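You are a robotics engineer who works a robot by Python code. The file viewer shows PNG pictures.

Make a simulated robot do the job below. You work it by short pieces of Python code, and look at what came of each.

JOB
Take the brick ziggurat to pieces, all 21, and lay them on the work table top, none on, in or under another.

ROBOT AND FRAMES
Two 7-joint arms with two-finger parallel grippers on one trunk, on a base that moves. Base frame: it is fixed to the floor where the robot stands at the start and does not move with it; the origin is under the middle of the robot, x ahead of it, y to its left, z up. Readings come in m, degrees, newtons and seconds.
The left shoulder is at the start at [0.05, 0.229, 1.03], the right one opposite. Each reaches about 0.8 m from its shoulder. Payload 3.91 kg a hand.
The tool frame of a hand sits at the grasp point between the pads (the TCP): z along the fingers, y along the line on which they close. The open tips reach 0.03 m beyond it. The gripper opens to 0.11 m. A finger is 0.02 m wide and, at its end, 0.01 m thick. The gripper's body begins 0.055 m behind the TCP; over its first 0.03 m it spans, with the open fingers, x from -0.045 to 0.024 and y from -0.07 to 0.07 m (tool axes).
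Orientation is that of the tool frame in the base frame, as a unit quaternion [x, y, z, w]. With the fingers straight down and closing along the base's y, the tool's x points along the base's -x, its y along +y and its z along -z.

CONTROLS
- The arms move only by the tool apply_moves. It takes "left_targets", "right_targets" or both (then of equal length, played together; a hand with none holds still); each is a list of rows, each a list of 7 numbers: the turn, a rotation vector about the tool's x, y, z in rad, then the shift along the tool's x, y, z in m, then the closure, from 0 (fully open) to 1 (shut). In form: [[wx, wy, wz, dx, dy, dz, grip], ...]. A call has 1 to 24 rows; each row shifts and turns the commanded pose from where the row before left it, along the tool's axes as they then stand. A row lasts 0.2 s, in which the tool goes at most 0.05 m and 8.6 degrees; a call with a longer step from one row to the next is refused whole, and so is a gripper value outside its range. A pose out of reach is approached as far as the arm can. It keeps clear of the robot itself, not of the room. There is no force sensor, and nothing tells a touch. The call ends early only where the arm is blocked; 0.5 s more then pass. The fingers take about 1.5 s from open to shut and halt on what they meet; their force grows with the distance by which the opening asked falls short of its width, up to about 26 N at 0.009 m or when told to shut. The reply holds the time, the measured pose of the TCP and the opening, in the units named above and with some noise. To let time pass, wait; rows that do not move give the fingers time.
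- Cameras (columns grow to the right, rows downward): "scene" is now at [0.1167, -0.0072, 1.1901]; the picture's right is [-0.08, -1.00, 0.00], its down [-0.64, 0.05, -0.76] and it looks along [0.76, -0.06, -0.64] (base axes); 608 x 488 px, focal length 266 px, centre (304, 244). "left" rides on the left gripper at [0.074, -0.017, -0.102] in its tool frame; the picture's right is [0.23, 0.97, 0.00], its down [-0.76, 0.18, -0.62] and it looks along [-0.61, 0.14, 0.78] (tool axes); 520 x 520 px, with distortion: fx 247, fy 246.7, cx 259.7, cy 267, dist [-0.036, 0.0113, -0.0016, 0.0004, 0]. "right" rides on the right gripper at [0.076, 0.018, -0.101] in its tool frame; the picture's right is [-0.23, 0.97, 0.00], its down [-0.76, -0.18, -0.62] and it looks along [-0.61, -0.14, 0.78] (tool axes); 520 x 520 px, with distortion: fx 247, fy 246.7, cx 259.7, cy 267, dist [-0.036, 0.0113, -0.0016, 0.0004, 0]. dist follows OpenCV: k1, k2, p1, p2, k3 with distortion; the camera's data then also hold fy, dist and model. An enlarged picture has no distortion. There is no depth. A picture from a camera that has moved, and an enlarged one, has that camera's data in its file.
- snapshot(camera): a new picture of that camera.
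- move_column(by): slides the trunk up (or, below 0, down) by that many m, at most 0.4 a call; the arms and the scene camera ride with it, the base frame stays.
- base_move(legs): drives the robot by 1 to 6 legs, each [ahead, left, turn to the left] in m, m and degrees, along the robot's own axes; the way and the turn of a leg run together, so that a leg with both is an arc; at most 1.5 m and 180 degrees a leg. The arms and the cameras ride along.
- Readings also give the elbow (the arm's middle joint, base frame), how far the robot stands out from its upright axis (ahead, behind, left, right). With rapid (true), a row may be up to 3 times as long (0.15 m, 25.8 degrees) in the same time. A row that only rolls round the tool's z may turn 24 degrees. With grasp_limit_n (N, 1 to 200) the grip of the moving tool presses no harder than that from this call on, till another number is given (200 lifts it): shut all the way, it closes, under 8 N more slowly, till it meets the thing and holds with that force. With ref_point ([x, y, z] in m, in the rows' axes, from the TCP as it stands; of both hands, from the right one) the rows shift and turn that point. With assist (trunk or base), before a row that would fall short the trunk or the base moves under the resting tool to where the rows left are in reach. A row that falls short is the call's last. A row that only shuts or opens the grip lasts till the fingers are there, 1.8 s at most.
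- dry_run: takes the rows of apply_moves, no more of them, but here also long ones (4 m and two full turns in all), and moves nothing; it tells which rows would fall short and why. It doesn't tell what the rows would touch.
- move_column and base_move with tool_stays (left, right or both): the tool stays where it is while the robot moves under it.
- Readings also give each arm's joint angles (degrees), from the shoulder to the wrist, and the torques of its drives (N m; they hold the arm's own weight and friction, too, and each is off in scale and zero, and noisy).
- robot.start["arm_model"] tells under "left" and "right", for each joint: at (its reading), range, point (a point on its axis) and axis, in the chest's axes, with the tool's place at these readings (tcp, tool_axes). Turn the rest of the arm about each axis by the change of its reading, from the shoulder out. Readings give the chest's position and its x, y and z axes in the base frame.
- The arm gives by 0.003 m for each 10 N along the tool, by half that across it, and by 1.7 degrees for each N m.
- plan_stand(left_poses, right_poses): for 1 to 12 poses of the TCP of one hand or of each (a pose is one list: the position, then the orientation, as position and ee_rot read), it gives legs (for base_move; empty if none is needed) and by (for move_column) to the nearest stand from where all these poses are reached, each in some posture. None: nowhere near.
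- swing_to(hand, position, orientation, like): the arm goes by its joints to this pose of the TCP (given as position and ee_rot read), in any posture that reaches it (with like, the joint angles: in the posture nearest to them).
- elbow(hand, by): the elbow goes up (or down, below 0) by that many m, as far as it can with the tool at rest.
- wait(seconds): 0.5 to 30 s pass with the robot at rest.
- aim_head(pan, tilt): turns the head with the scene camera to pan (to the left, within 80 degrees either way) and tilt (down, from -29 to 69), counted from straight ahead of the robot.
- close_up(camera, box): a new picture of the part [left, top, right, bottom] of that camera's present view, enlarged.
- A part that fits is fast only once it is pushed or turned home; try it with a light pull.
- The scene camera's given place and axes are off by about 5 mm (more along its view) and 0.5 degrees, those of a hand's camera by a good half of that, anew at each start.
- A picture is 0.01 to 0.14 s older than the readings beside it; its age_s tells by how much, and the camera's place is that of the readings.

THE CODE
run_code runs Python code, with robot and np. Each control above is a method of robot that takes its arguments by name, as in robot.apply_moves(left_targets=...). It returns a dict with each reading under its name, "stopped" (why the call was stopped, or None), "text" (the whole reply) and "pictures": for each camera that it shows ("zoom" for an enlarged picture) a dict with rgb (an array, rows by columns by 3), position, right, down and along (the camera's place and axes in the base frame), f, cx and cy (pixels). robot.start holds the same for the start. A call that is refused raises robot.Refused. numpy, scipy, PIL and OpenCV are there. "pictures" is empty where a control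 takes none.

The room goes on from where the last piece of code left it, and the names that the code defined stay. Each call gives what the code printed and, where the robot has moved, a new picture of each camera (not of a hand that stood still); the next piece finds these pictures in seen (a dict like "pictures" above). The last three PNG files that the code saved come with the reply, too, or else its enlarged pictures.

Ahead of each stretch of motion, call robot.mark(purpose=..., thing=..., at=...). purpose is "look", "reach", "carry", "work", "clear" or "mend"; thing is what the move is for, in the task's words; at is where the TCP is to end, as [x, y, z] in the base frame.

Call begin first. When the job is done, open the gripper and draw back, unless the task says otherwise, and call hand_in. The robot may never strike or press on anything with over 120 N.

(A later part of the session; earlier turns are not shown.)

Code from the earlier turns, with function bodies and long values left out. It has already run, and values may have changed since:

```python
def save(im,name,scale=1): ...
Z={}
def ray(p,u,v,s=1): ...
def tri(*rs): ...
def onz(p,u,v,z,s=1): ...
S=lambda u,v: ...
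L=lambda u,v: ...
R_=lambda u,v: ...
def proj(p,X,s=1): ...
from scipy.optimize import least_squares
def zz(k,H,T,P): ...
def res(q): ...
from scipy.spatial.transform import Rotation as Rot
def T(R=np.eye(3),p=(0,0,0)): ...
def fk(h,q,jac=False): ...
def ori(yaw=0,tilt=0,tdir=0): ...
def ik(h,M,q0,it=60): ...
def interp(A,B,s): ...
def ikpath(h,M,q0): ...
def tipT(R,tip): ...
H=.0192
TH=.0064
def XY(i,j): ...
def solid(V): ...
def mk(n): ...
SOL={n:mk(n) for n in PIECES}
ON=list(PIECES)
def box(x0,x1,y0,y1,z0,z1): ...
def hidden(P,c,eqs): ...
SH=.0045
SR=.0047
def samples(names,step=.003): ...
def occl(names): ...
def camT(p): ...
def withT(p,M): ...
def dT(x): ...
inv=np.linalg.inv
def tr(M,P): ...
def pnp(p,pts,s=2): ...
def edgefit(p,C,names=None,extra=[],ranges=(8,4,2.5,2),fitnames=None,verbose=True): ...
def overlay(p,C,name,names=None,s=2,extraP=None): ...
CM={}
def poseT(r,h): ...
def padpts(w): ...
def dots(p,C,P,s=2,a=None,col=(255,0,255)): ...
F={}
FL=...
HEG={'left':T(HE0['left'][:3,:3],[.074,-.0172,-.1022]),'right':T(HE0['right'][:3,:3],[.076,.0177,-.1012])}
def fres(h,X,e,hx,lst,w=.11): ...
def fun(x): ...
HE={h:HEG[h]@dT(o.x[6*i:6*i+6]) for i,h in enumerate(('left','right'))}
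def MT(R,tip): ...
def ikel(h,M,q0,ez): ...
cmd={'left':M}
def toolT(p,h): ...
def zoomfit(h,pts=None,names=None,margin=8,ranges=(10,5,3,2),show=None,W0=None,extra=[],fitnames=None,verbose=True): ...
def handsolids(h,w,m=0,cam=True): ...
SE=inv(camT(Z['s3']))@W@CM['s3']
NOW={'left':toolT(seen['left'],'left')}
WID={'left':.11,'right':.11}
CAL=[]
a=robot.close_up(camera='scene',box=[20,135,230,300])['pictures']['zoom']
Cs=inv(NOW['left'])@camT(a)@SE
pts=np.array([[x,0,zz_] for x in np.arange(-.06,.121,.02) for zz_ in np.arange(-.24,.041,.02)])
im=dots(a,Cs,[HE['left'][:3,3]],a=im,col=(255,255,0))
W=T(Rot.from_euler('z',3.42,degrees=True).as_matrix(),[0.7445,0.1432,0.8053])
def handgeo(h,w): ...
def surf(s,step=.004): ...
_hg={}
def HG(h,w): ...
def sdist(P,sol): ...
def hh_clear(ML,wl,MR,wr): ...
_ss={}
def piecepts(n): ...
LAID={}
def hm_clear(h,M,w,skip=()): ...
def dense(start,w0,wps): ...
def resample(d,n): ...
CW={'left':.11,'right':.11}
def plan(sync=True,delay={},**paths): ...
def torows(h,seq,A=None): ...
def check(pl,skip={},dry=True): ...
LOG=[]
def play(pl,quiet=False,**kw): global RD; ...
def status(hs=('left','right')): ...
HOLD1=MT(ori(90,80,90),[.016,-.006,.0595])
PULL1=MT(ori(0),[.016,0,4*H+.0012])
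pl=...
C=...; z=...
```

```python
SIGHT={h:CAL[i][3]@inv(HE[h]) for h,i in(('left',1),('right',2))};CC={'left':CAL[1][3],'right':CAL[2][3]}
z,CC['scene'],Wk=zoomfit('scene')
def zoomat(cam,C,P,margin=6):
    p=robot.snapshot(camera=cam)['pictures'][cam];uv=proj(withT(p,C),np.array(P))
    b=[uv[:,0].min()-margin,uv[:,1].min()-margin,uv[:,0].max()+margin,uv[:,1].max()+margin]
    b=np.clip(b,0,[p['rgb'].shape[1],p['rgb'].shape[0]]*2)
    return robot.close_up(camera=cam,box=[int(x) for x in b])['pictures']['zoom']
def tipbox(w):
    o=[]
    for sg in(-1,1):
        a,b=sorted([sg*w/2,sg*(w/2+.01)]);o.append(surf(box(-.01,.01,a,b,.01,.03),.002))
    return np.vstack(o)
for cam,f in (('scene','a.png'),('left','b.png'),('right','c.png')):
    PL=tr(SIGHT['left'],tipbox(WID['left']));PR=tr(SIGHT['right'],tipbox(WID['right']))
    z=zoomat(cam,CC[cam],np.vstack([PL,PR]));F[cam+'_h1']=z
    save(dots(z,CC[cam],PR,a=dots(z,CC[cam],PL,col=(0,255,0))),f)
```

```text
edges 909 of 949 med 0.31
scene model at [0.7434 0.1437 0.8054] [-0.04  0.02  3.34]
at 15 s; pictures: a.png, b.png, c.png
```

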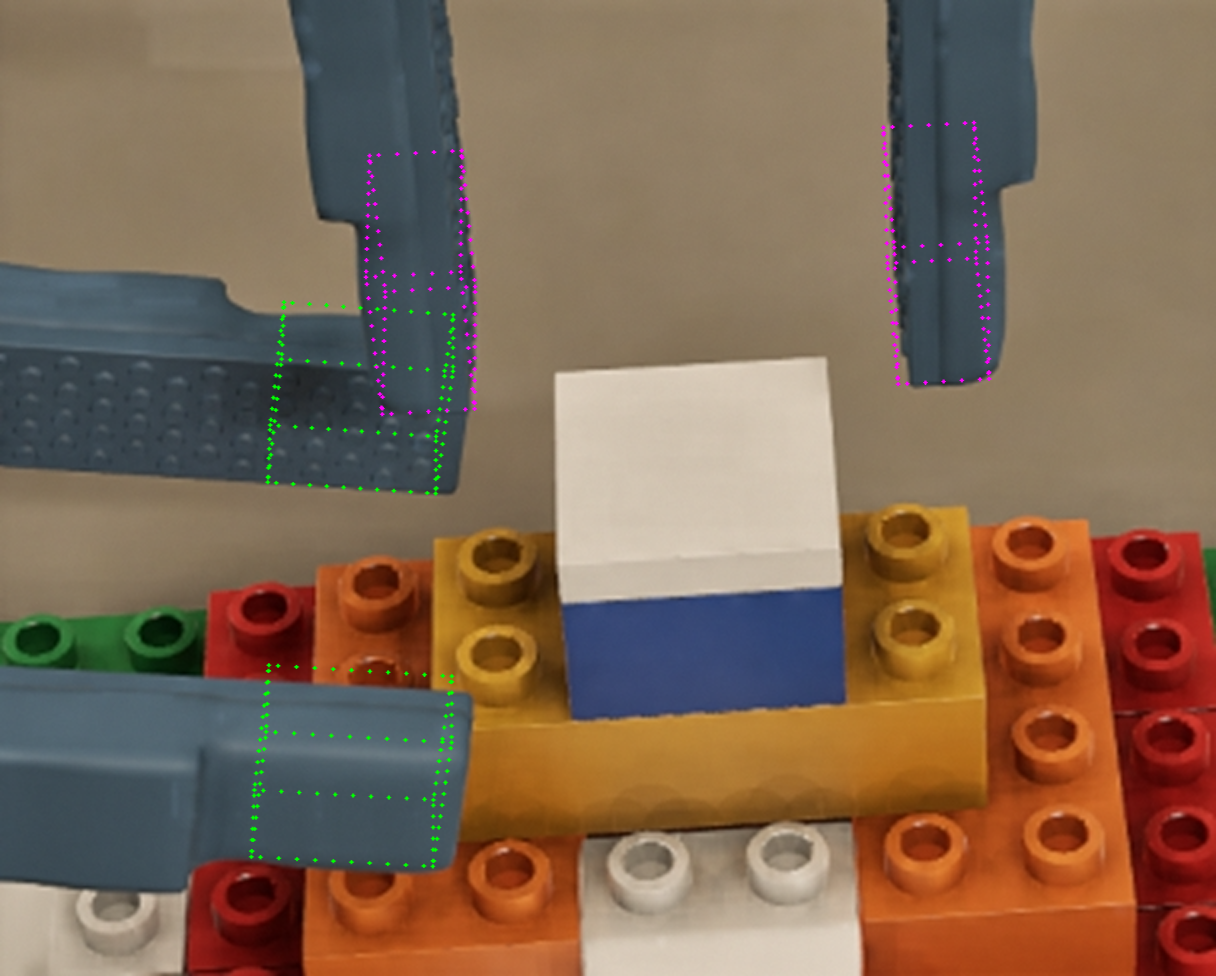

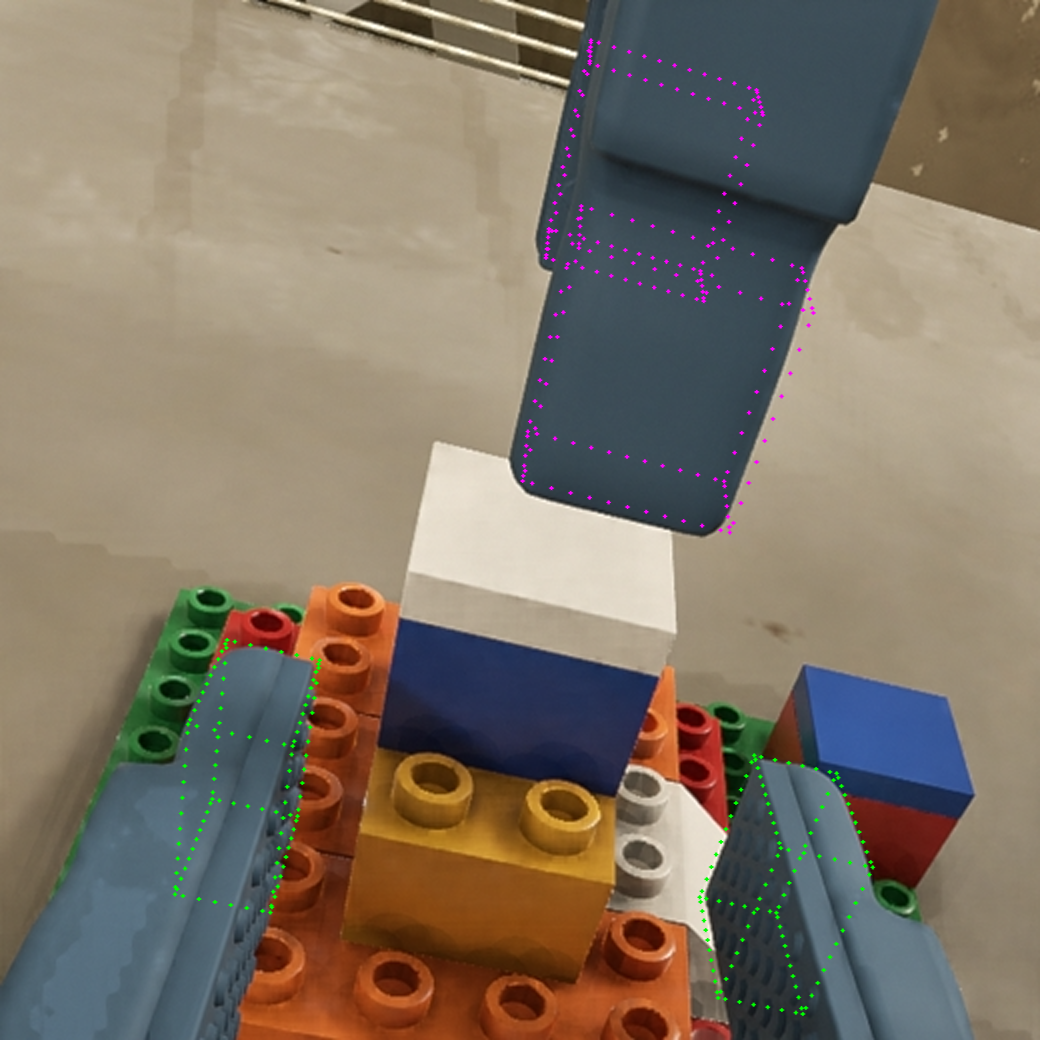

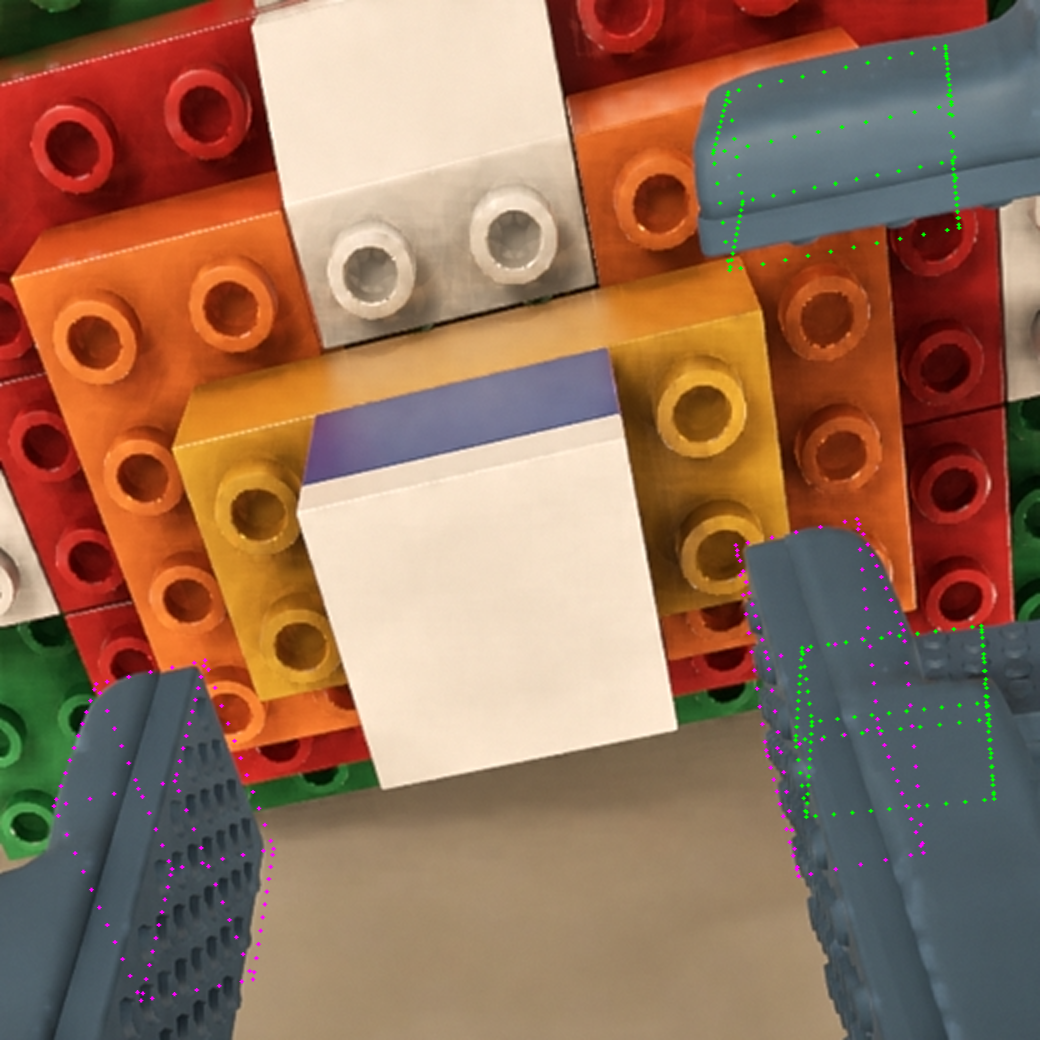

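```python
def lineres(p,C,sg,kind,pts,e,hx,w):
    y=sg*(w/2+e)
    A,B={'tip':([-hx,y,.03],[hx,y,.03]),'far':([-hx,y,.03],[-hx,y,0]),'near':([hx,y,.03],[hx,y,0]),'top':([hx,y,.03],[hx,y+sg*.003,.03])}[kind]
    a,b=proj(withT(p,C),np.array([A,B]),2);t=(b-a)/np.linalg.norm(b-a)
    return [(u[0]-a[0])*t[1]-(u[1]-a[1])*t[0] for u in pts]
XO=[('right','right',-1,'tip',[(199,672),(262,842)]),('right','right',-1,'far',[(262,854),(232,1030)]),('right','right',-1,'top',[(163,672),(193,668)]),('right','right',1,'top',[(752,546),(785,538)]),
('left','left',-1,'top',[(283,654),(311,660)]),('left','left',1,'tip',[(758,763),(708,890)]),('left','left',1,'top',[(765,760),(790,765)]),
('scene','left',-1,'tip',[(466,415),(456,487)]),('scene','left',-1,'far',[(5,466),(450,492)]),('scene','left',1,'near',[(5,668),(460,692)]),('scene','left',1,'top',[(471,702),(470,730)]),
('scene','right',-1,'top',[(914,386),(960,385)]),('scene','right',1,'top',[(415,413),(462,410)]),
('right','left',1,'top',[(700,218),(703,250)]),('right','left',1,'near',[(715,255),(990,208)])]
W1=dict(WID)
def fun(x):
    o=[];X={}
    for i,h in enumerate(('left','right')):
        d=x[6*i:6*i+6];X[h]=HEG[h]@dT(d);o+=[fres(h,X[h],x[12],x[13],FL[h])/2,d[:3]/.003,d[3:]/.004]
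    for cam,h,sg,kind,pts in XO:
        o.append(np.array(lineres(F[cam+'_h1'],X[h]@inv(CC[h])@CC[cam],sg,kind,pts,x[12],x[13],W1[h]))/2)
    return np.concatenate(o+[[(x[12]-.0007)/.0005,(x[13]-.01)/.0005]])
o=least_squares(fun,np.r_[np.zeros(13),.01],x_scale=1e-3);print(o.x,o.fun.round(1))
HE={h:HEG[h]@dT(o.x[6*i:6*i+6]) for i,h in enumerate(('left','right'))}
for h in HE: print(h,HE[h][:3,3],'tip by sight',tr(CC[h]@inv(HE[h]),[0,0,.03])*1000)
for h,Tl,C in [('left',toolT(Z['l3'],'left'),CM['l3']),('right',toolT(Z['r3'],'right'),CM['r3'])]+[(c[0],c[1],c[3]) for c in CAL]:
    Wk=Tl@HE[h]@inv(C);print(h,Wk[:3,3],Rot.from_matrix(Wk[:3,:3]).as_euler('xyz',degrees=True))
for h in HE: print(h,inv(poseT(RD,h))@camT(RD['pictures'][h]))
```

```text
[ 0.0012  0.0024 -0.0005  0.0026 -0.0045 -0.0035 -0.0014  0.0059 -0.0066 -0.0035 -0.0012 -0.0002  0.0011  0.0097] [-0.3  0.2 -0.7 -0.3  0.5  0.6 -1.7 -0.6 -0.9  0.8 -0.3 -0.3  0.4  0.8 -0.2  0.6 -1.1 -0.9 -0.5 -0.5  0.7  0.7 -0.9 -0.3  0.4  0.3 -0.7  0.5  0.3
  0.3 -0.5  2.  -2.2 -0.9 -0.3 -0.1  0.4  0.2 -0.5 -0.8 -0.7  0.5 -0.1  0.3 -0.4 -0.5 -0.9 -0.5 -0.   0.2 -0.9 -1.   0.9 -1.1  1.3 -0.4  0.9  0.5
  0.6 -0.2 -1.6 -1.7 -0.2  0.6 -0.7 -2.8  0.7 -0.5]
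left [ 0.0727 -0.0157 -0.104 ] tip by sight [14.0882 27.7099 66.0905]
right [ 0.0758  0.0162 -0.11  ] tip by sight [ 13.6305  -0.1648 103.2356]
left [0.7425 0.1418 0.8077] [-0.1308  0.293   3.1777]
right [0.7446 0.1436 0.8067] [-0.0406  0.1771  3.3988]
left [0.7458 0.1441 0.8076] [-0.1494 -0.0516  3.5787]
left [0.745  0.1445 0.8058] [-0.1262 -0.0509  3.416 ]
right [0.7458 0.1449 0.8057] [0.0039 0.0607 3.3336]
Traceback (most recent call last):
  File "code20", line 24, in <module>
    for h in HE: print(h,inv(poseT(RD,h))@camT(RD['pictures'][h]))
                                               ~~~~~~~~~~~~~~^^^
KeyError: 'left'
at 15 s; pictures: none, as the robot has not moved
```

```python
W=T(Rot.from_euler('z',3.39,degrees=True).as_matrix(),[0.7454,0.1447,0.8058])
SE=inv(camT(F['scene_h1']))@W@CC['scene']
for h in HE: cmd[h]=W@CC[h]@inv(HE[h])
HOLD1=MT(ori(90,80,90),[.016,-.006,.0595]);PULL1=MT(ori(0),[.016,0,4*H+.0013])
def hold(pl,h,n,w=None,M=None):
    """append n rows for hand h (others repeat)"""
    for g in pl:
        A,wa=pl[g][-1]
        for i in range(n):
            if g==h: pl[g].append((A if M is None else interp(A,M,(i+1)/n),wa if w is None else w))
            else: pl[g].append((A,wa))
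    return pl
pl=plan(left=[(HOLD1,.042,.06)],right=[(PULL1,.042,.04)])
check(pl,dry=False)
hold(pl,'left',1,w=0);hold(pl,'right',1,w=0)
robot.mark(purpose="reach",thing="white top tile and the blue brick under it",at=PULL1[:3,3].tolist())
play(pl);print(RD['pictures'].keys());print(RD['text'])
for cam,f in (('scene','a.png'),('left','b.png'),('right','c.png')):
    p=robot.snapshot(camera=cam)['pictures'][cam];C=inv(W)@camT(p)@(SE if cam=='scene' else inv(HEG[cam])@HE[cam])
    save(zoomat(cam,C,np.vstack([SOL['yel']['V'],SOL['tiW']['V']+[0,0,.02]])),f,2)
```

```text
rows 4 hand-hand (np.float64(0.0109), 2)
left clear 0.0047 yel row 2
right clear 0.0051 tiW row 2
left t 17.2 tip mm [17.3 -8.3 60. ] dev [ 1.3 -2.3  0.5] rot [-0.3  0.  -0.4] w 0.0311 q [ 44  21 -45  61 122 -66  92] elb z 0.93
right t 17.2 tip mm [17.9 -1.  77.7] dev [ 1.9 -1.  -0.4] rot [-0.3  0.   0.1] w 0.0309 q [  95    3 -106   59  -78   80 -125] elb z 1.16
dict_keys([])
t: 17.2
left_position: [0.7605, 0.1677, 0.8715]
left_ee_rot: [0.557, -0.526, 0.467, 0.442]
left_width: 0.0311
left_joint angles: [44.5, 20.6, -44.6, 61.3, 122.3, -66.0, 92.0]
left_joint torques: [11.83, 1.08, 3.92, 3.05, 0.68, 0.14, 0.01]
left_elbow: [0.4671, 0.4515, 0.9304]
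right_position: [0.7616, 0.1456, 0.9142]
right_ee_rot: [-0.03, 1.0, -0.003, 0.001]
right_width: 0.0309
right_joint angles: [95.4, 2.6, -105.7, 59.4, -77.6, 79.8, -125.4]
right_joint torques: [12.07, 1.1, 6.33, -2.12, -0.13, 0.16, 0.02]
right_elbow: [0.5857, -0.0959, 1.1559]
left joints allow a turn about the tool's z of: [270.0, -90.0]
right joints allow a turn about the tool's z of: [310.0, -40.0]
trunk travel left (down, up): [-0.35, 0.153]
robot x, y, heading: [0.2203, 0.1125, 3.0]
stands out: [0.601, 0.295, 0.398, 0.295]
chest position: [0.2185, 0.1092, 1.1309]
chest axes: [[0.9985, 0.0545, 0.0], [-0.0545, 0.9985, 0.0], [0.0, 0.0, 1.0]]
head pan, tilt: [-4.7, 40.1]
at 17 s; pictures: scene, right, left, a.png, b.png, c.png
```

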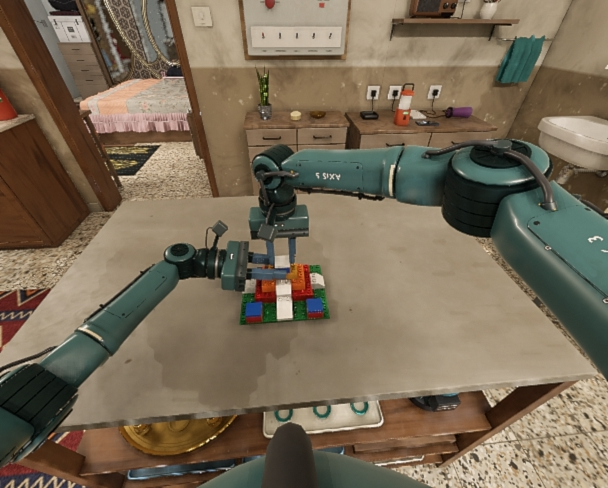

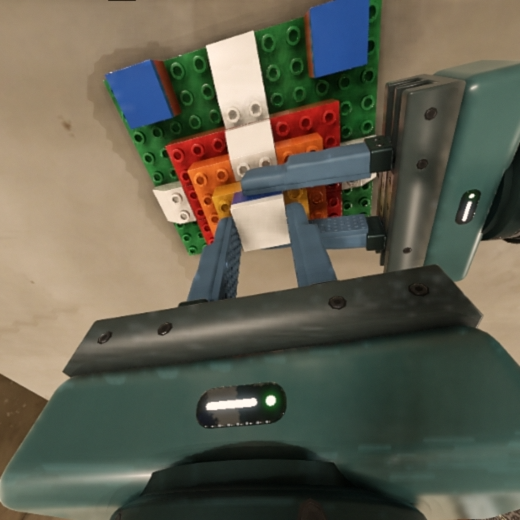

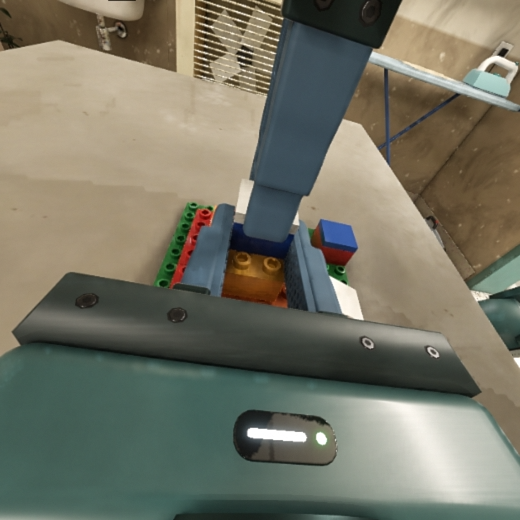

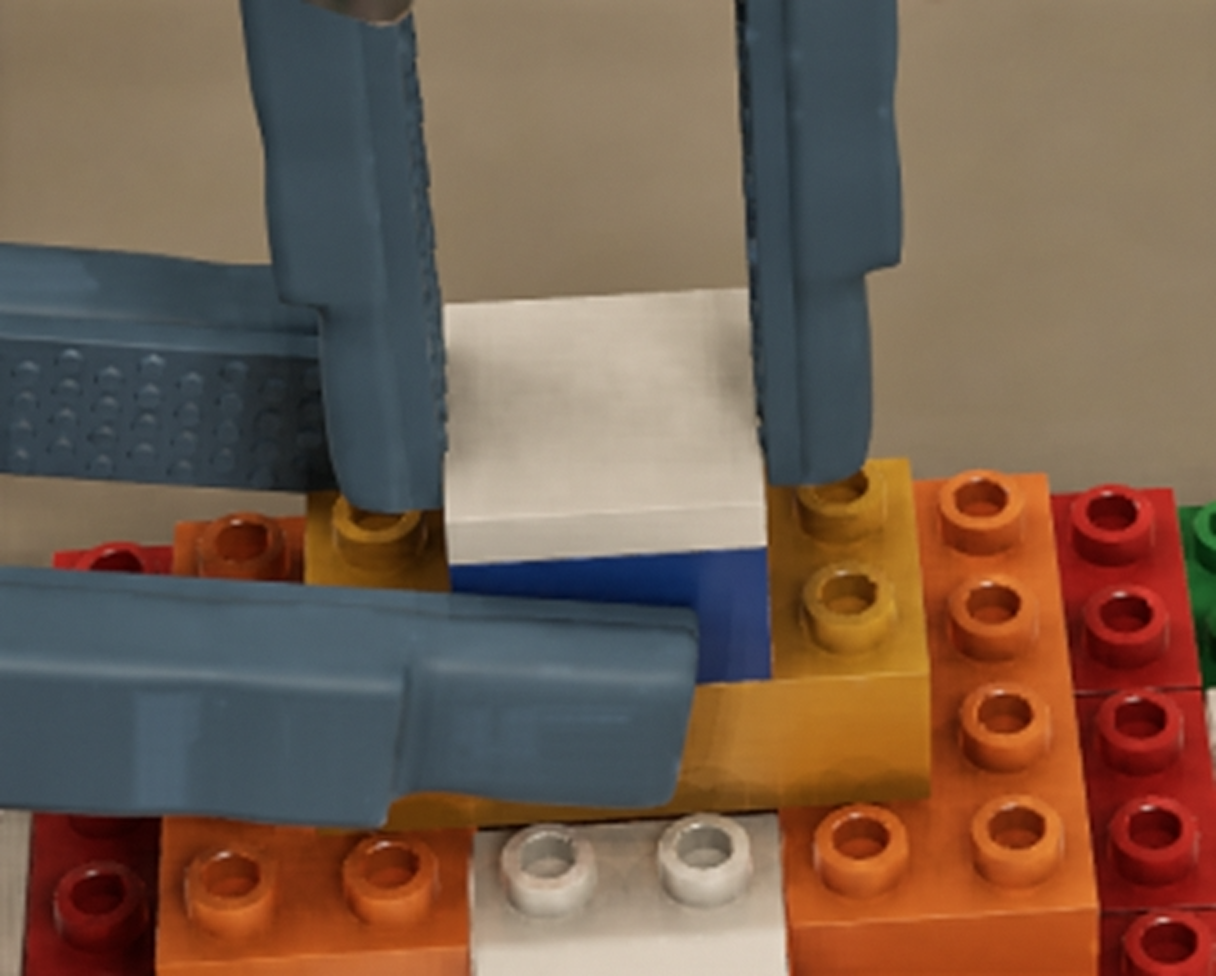

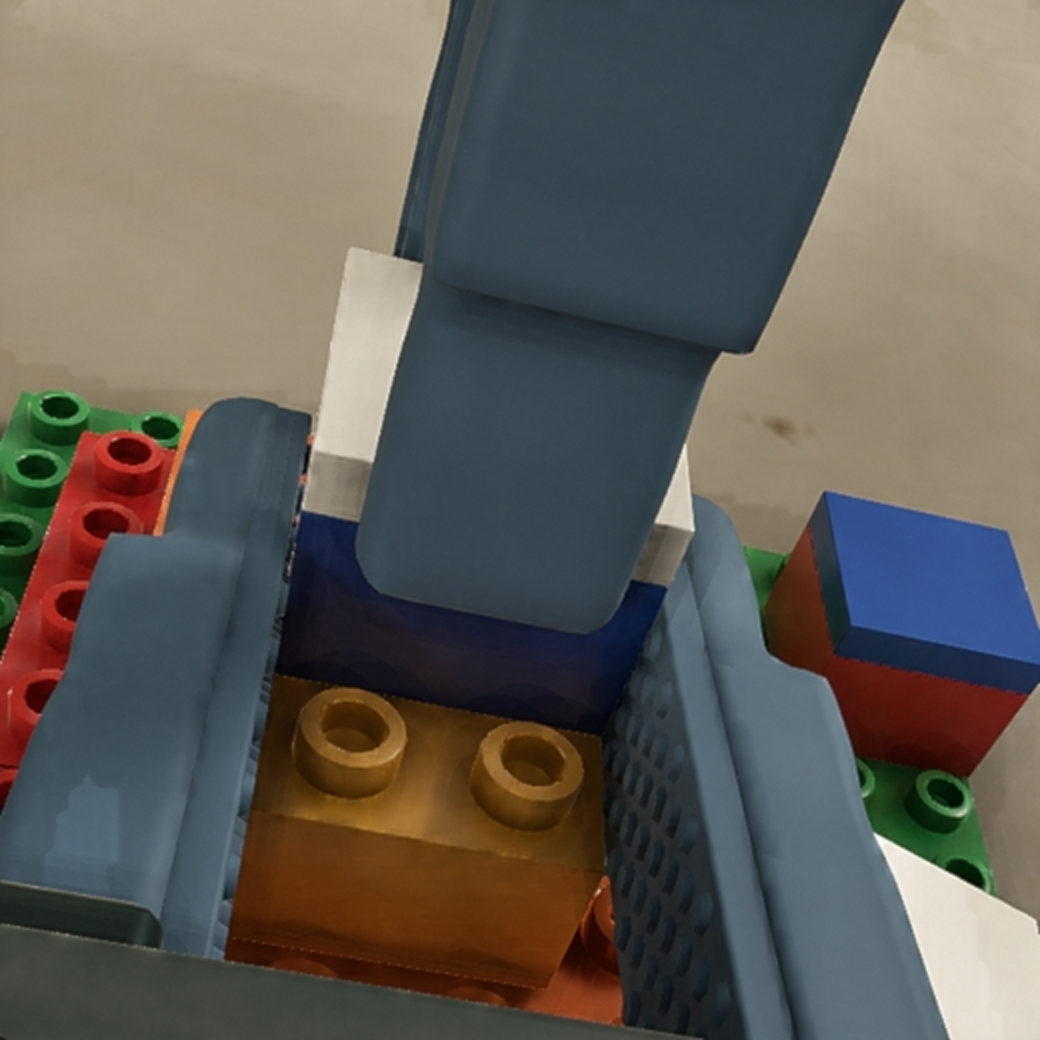

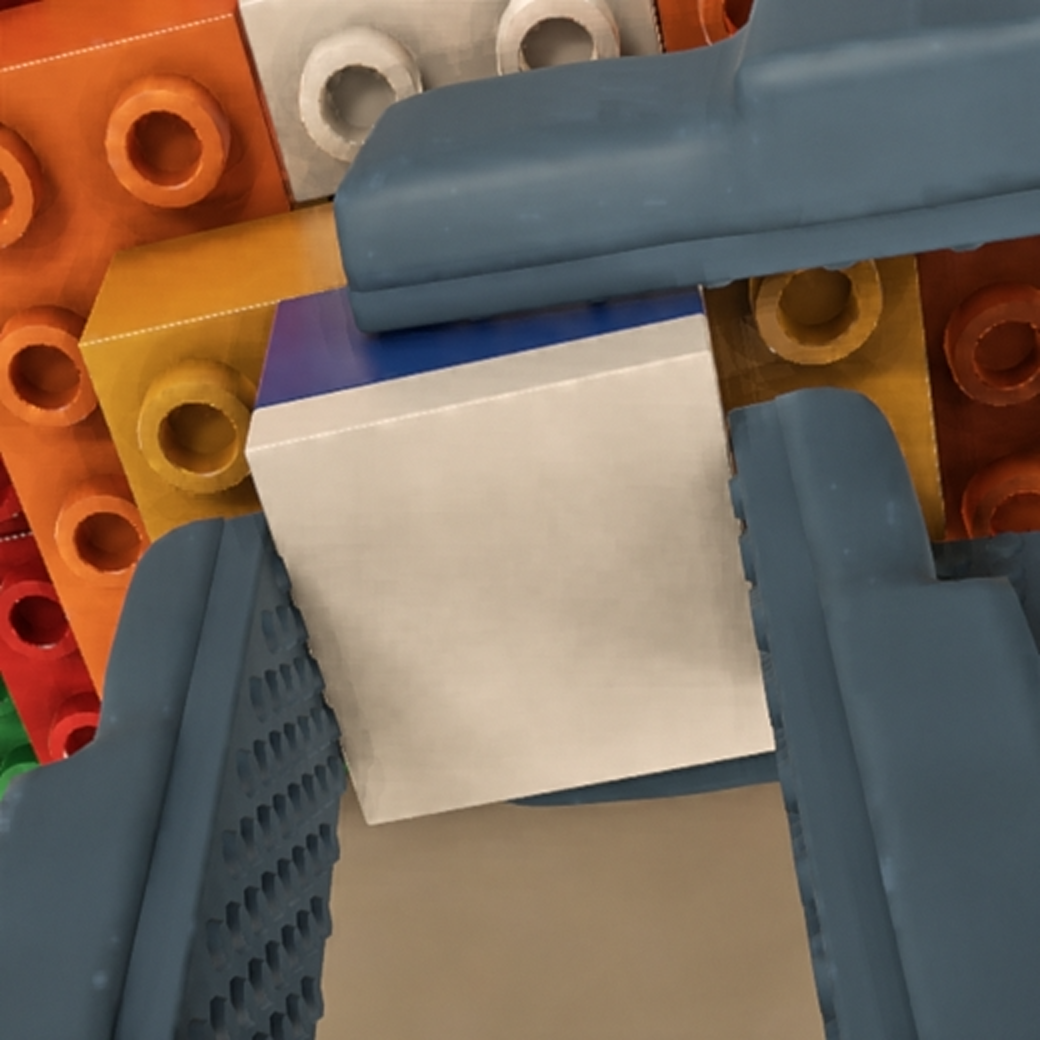

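```python
def wrench(h,r,r0):
    _,J,_,_=fk(h,r[h+'_joint angles'],True);dt=np.array(r[h+'_joint torques'])-r0[h+'_joint torques']
    wt=np.array([1,1,1,1,3,3,3.])
    return np.linalg.lstsq(J.T*wt[:,None],dt*wt,rcond=None)[0]
def shift(M,d): return T(np.eye(3),W[:3,:3]@np.array(d))@M
robot.mark(purpose="work",thing="white top tile",at=shift(PULL1,[0,0,.012])[:3,3].tolist())
R0=dict(RD)
for k in range(4):
    pl={'left':[(shift(HOLD1,[0,0,-.0008*(k+1)]),0)],'right':[(shift(PULL1,[0,0,.003*(k+1)]),0)]}
    play(pl);f=wrench('right',RD,R0);print(k,'F right',f.round(2),'left',wrench('left',RD,R0).round(2))
    if k>0 and f[2]<2.5: break
for cam,f in (('scene','a.png'),('left','b.png')):
    p=robot.snapshot(camera=cam)['pictures'][cam];C=inv(W)@camT(p)@(SE if cam=='scene' else inv(HEG[cam])@HE[cam])
    save(zoomat(cam,C,np.vstack([SOL['yel']['V'],SOL['tiW']['V']+[0,0,.02]])),f,2)
```

```text
left t 17.7 tip mm [16.  -8.3 59.8] dev [ 0.  -2.3  1.1] rot [-0.3 -0.1 -0.5] w 0.0311 q [ 44  21 -45  61 122 -66  92] elb z 0.93
right t 17.7 tip mm [18.5 -2.2 80.8] dev [ 2.5 -2.2 -0.3] rot [-0.3 -0.1  0. ] w 0.0309 q [  96    3 -106   60  -78   80 -125] elb z 1.16
0 F right [-1.09 -0.3   4.63 -0.37  0.32  0.06] left [ 0.76  1.25 -2.28 -0.   -0.01  0.16]
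left t 18.5 tip mm [16.1 -7.9 62. ] dev [ 0.1 -1.9  4.1] rot [-0.6 -0.3 -0.6] w 0.0311 q [ 44  20 -44  61 123 -66  92] elb z 0.93
right t 18.5 tip mm [17.8 -2.1 79.8] dev [ 1.8 -2.1 -4.3] rot [-0.2 -0.   0. ] w 0.0309 q [  96    3 -106   60  -78   80 -125] elb z 1.16
1 F right [ 1.36  0.65  7.43 -0.64  1.02  0.07] left [ 4.44  1.17 -5.87 -0.07  0.11 -0.46]
left t 19.1 tip mm [16.7 -6.3 60.3] dev [ 0.7 -0.3  3.2] rot [-0.4 -0.2 -0.4] w 0.0311 q [ 44  20 -44  61 122 -66  92] elb z 0.93
right t 19.1 tip mm [17.6 -2.2 89.9] dev [ 1.6 -2.2  2.8] rot [-0.3 -0.1 -0.1] w 0.0309 q [  96    3 -105   60  -77   81 -125] elb z 1.16
2 F right [ 3.57  3.97  0.75 -0.58  0.82  0.07] left [-2.51  0.24 -2.45  0.29 -0.11  0.64]
at 19 s; pictures: scene, right, a.png, b.png
```

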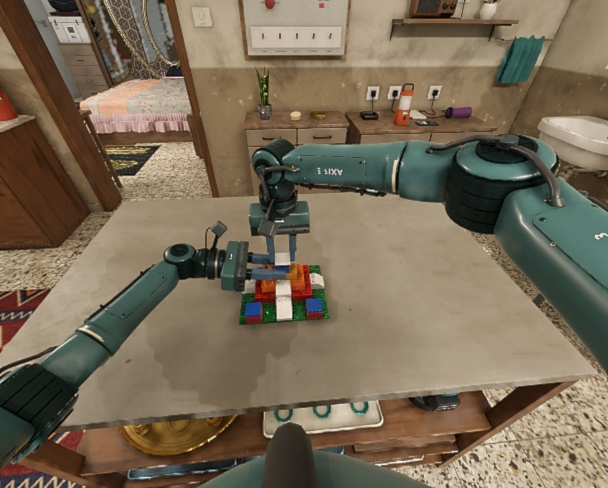

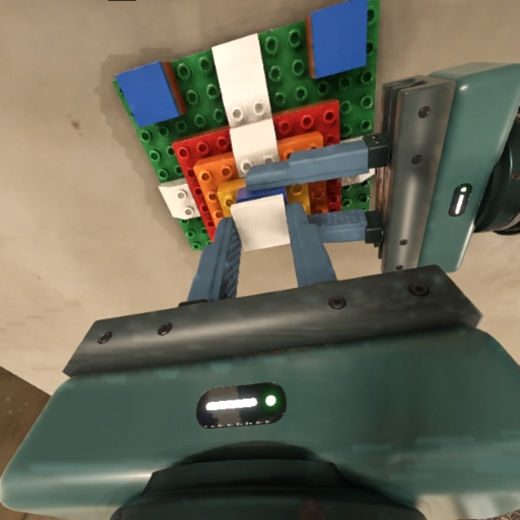

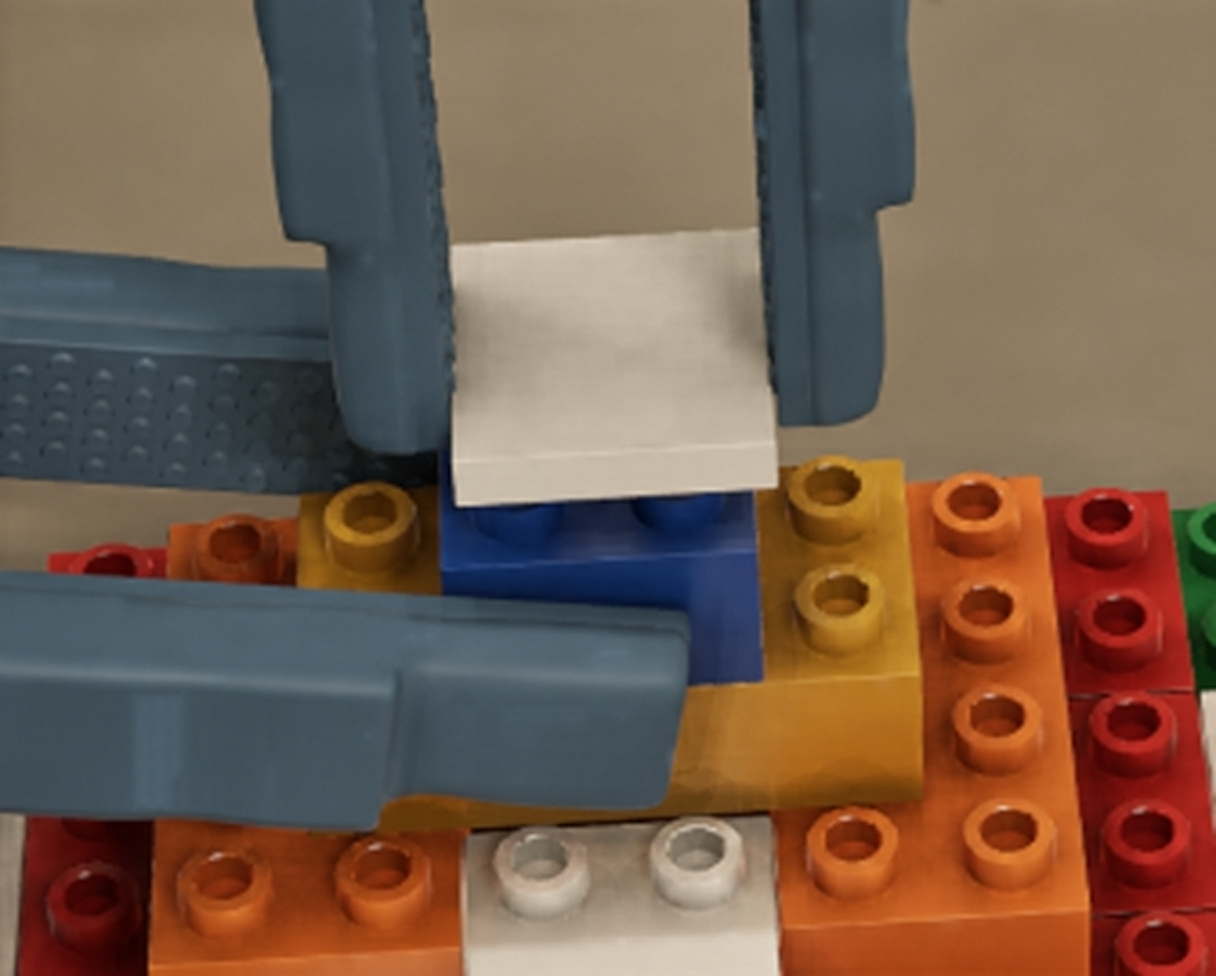

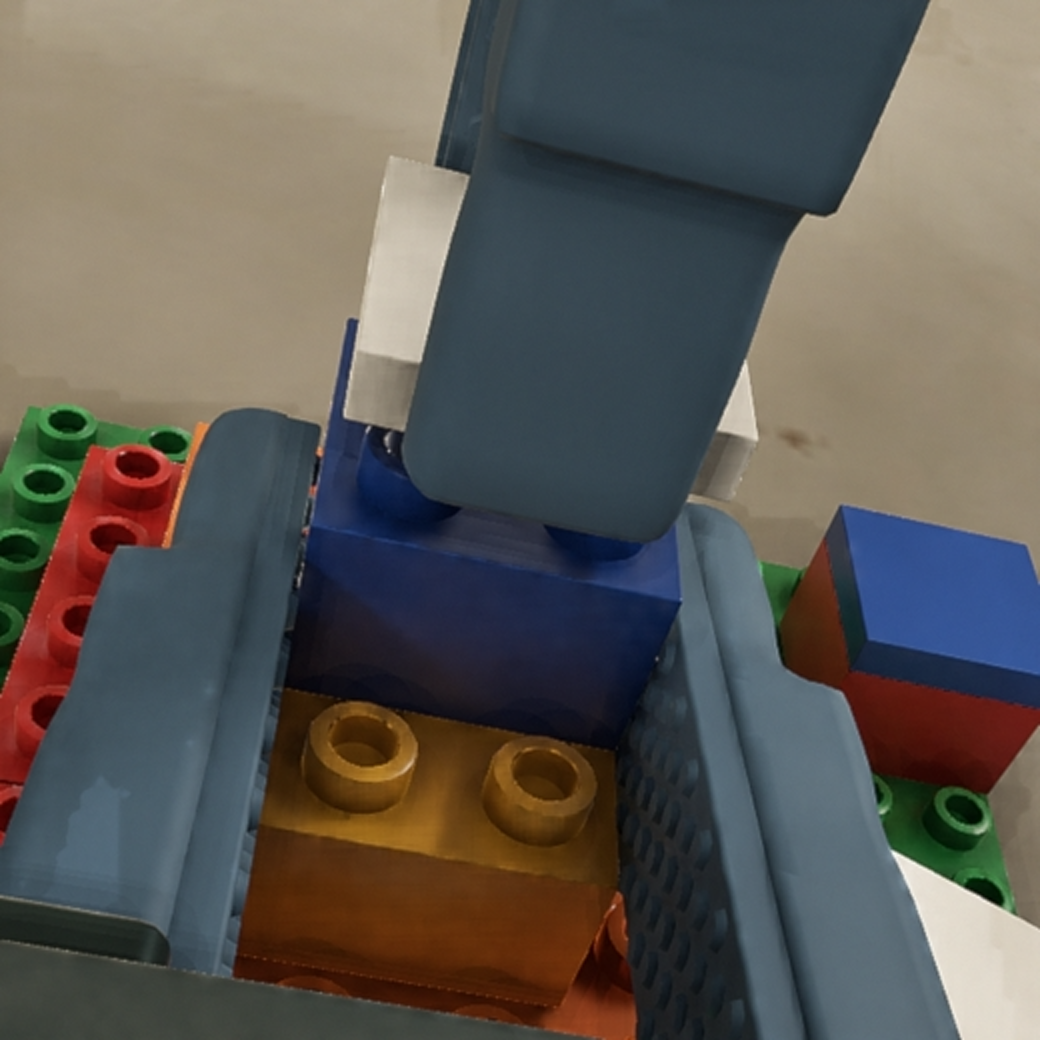

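```python
cmd['left']=shift(cmd['left'],[.0008,-.0013,.0006]);cmd['right']=shift(cmd['right'],[.0016,-.0015,.0003])
def look(cam,P,f,s=2,margin=6):
    p=robot.snapshot(camera=cam)['pictures'][cam];C=inv(W)@camT(p)@(SE if cam=='scene' else inv(HEG[cam])@HE[cam])
    z=zoomat(cam,C,P,margin);save(z,f,s);return z,C
def flat(Wk): return T(Rot.from_euler('z',np.arctan2(Wk[1,0],Wk[0,0])).as_matrix(),[Wk[0,3],Wk[1,3],0.8058])
W0=W.copy()   # table frame for the places
def placeT(n,G_,X,Y,yaw=0,dz=-.0003,Wg=None):
    """hand pose that sets piece n (gripped with hand pose G_ when in the model) at X,Y; also the piece's new model frame"""
    Wg=W if Wg is None else Wg
    Wn=W0@T(Rot.from_euler('z',yaw,degrees=True).as_matrix(),[X,Y,-TH])@T(np.eye(3),-SOL[n]['c'])
    return shift(Wn@inv(Wg)@G_,[0,0,dz]),Wn
ON.remove('tiW')
PT,Wn=placeT('tiW',shift(PULL1,[0,0,-.0004]),-.165,-.05)
HOLD2=MT(ori(90,68,90),[.016,.0255,.0348])
pl=plan(right=[(shift(cmd['right'],[0,-.002,.03]),0,.15,.025),(shift(PT,[0,0,.06]),0,.22,.045),(shift(PT,[0,0,.012]),0,.15),(PT,0,.04)],
        left=[(shift(cmd['left'],[0,.004,.003]),.078,.01,.002),(MT(ori(90,74,90),[.016,.034,.056]),.078,.05,.012),(HOLD2,.076,.04)])
pl['left']=[(M,max(w,.05)) for M,w in pl['left']]
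pl['left'][0]=(cmd['left'],.06)
check(pl);print([ (round(hm_clear('left',M,w)[0],4)) for M,w in pl['left']])
```

```text
rows 10 hand-hand (np.float64(0.0221), 2)
right clear 0.0006 table row 9
left clear 0.0015 rFL row 9
every row is in reach
[np.float64(0.0045), np.float64(0.0068), np.float64(0.0097), np.float64(0.0089), np.float64(0.0079), np.float64(0.0065), np.float64(0.0066), np.float64(0.0066), np.float64(0.0053), np.float64(0.0015)]
at 19 s; pictures: scene
```

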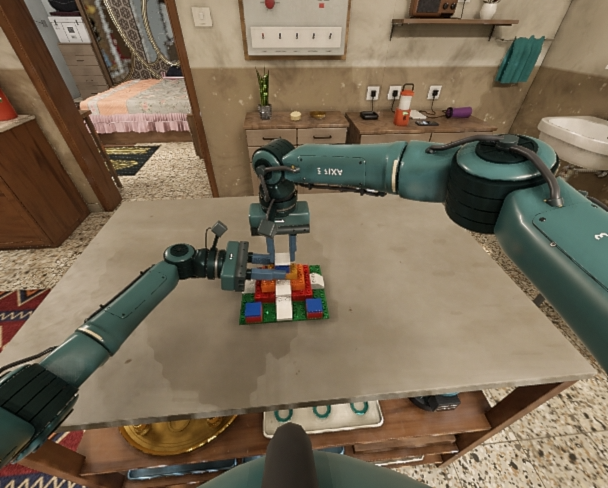

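```python
CW['left']=.078
pl=plan(delay={'left':4},right=[(shift(cmd['right'],[0,-.002,.03]),0,.15,.025),(shift(PT,[0,0,.06]),0,.22,.045),(shift(PT,[0,0,.012]),0,.15),(PT,0,.03)],
        left=[(MT(ori(90,74,90),[.016,.034,.054]),.078,.05,.012),(HOLD2,.076,.03)])
check(pl,dry=False)
robot.mark(purpose="carry",thing="white tile",at=PT[:3,3].tolist())
play(pl)
z,C,Wk=zoomfit('left',show='b.png');print('left tip by sight',tr(C@inv(HE['left']),[0,0,.03])*1000)
z,C,Wk=zoomfit('scene')
look('scene',tr(inv(W)@Wn,SOL['tiW']['V']),'a.png',margin=20);
```

```text
rows 13 hand-hand (np.float64(0.0194), 3)
right clear 0.0006 table row 12
left clear 0.0015 rFL row 12
right t 22.1 tip mm [-165.5  -49.9   -3.8] dev [-0.5  0.1  2. ] rot [-0.2  0.2  0.1] w 0.0309 q [  95   20 -116  111  -94   66  -89] elb z 1.15
left t 22.1 tip mm [14.1 26.4 35.7] dev [-1.9  0.9  0.9] rot [-0.6 -0.  -0.2] w 0.076 q [ 47  26 -50  65 116 -65  98] elb z 0.95
edges 390 of 424 med 0.24
left model at [0.7447 0.1442 0.8065] [-0.48 -0.    3.02]
left tip by sight [14.7218 26.635  35.155 ]
edges 357 of 373 med 0.34
scene model at [0.7473 0.1453 0.8048] [-0.06 -0.01  2.99]
at 22 s; pictures: scene, right, left, b.png, a.png
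```

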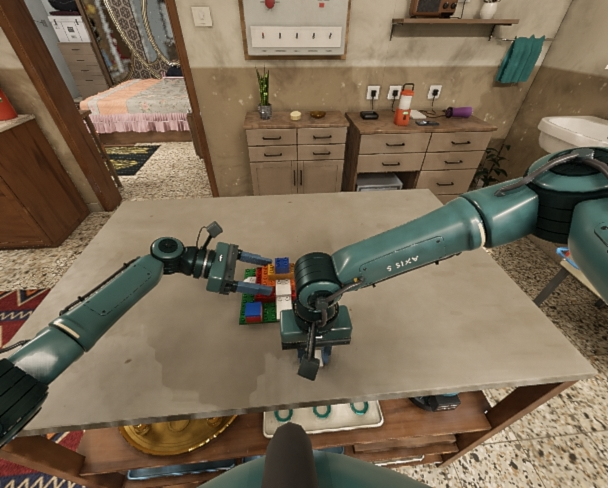

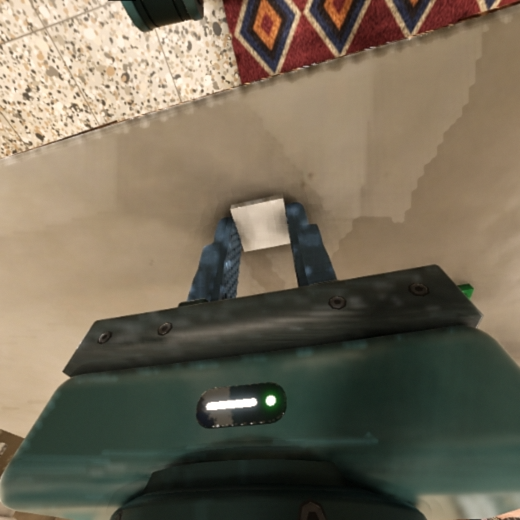

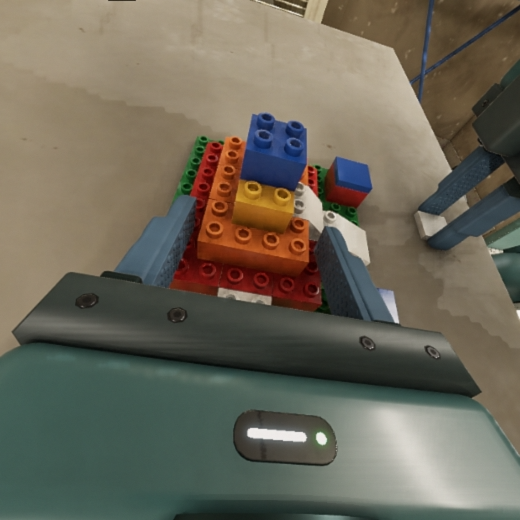

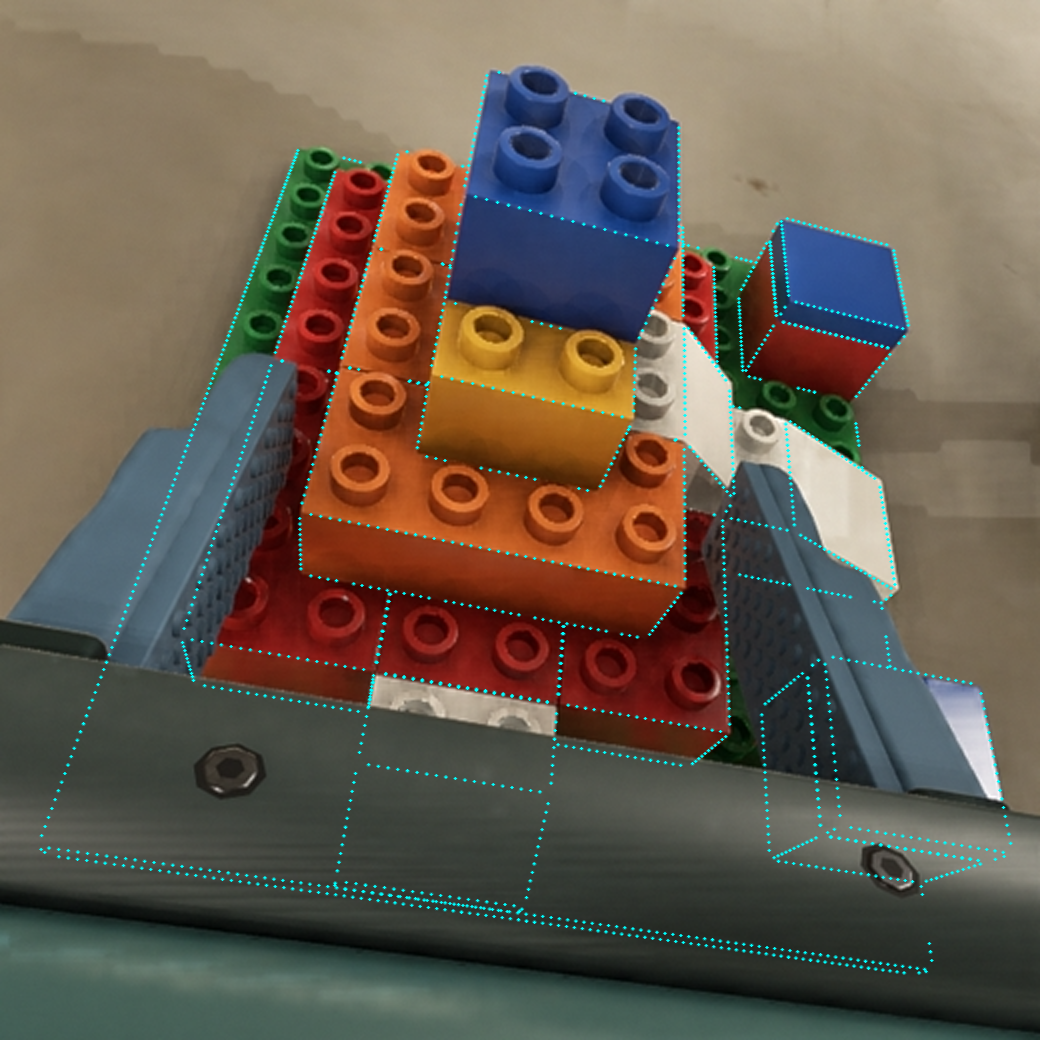

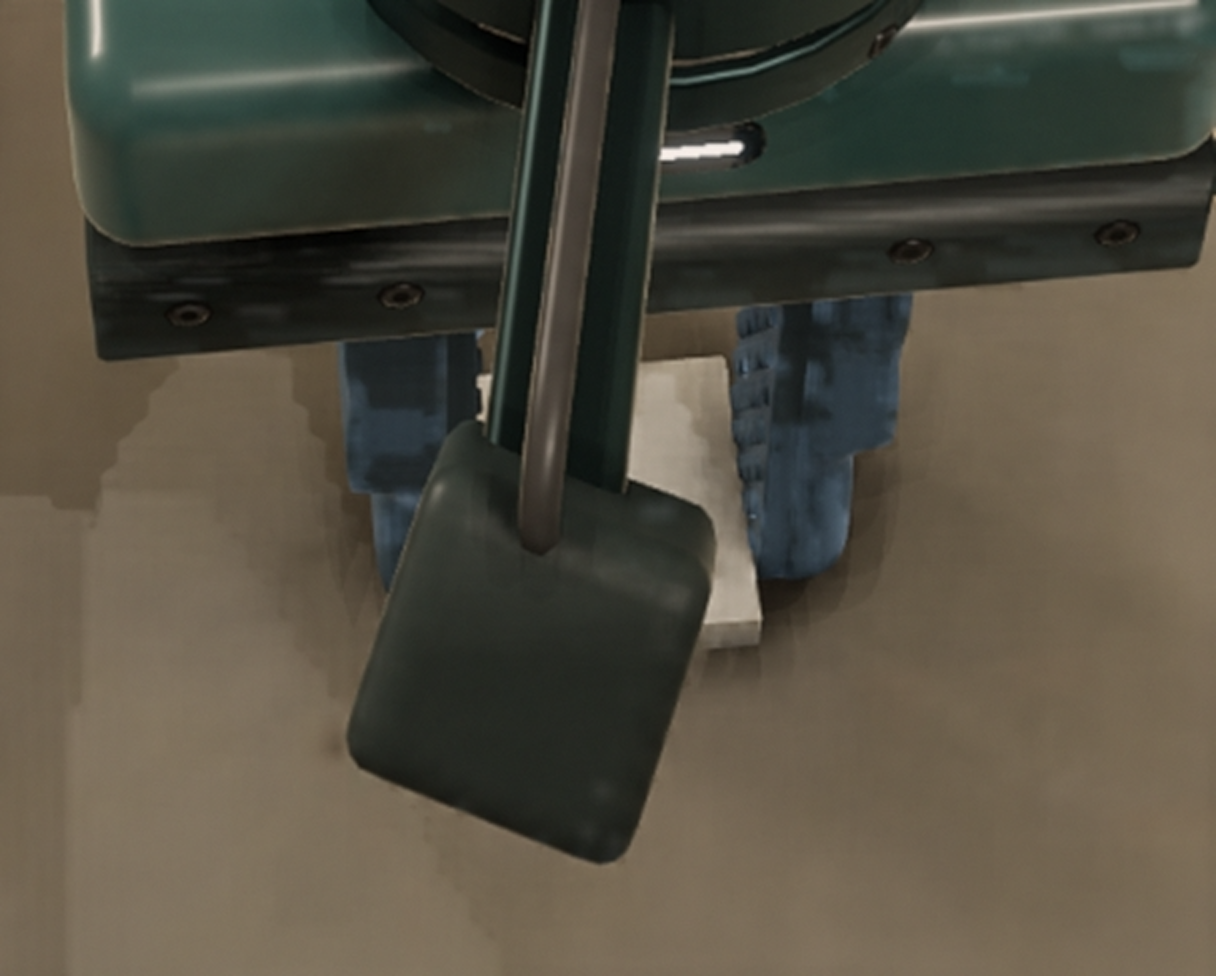

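```python
z,CL,Wk=zoomfit('left');z,CS,Wk=zoomfit('scene')
V=tr(inv(W)@Wn,SOL['tiW']['V'])
z=zoomat('left',CL,V,12);save(dots(z,CL,tr(inv(W)@Wn,surf(SOL['tiW'],.003))),'a.png')
print(fk('right',RD['right_joint angles']),RD['right_position'],RD['right_joint torques'])
```

```text
edges 390 of 424 med 0.24
left model at [0.7447 0.1442 0.8065] [-0.48 -0.    3.02]
edges 356 of 373 med 0.33
scene model at [0.7473 0.1453 0.8048] [-0.06 -0.01  2.99]
[[-1.     -0.0043 -0.0025  0.3629]
 [-0.0043  1.     -0.0034 -0.044 ]
 [ 0.0025 -0.0034 -1.     -0.299 ]
 [ 0.      0.      0.      1.    ]] [0.5819, 0.0849, 0.8315] [9.55, 0.34, 6.76, 0.23, -0.05, -0.22, 0.0]
at 22 s; pictures: a.png
```

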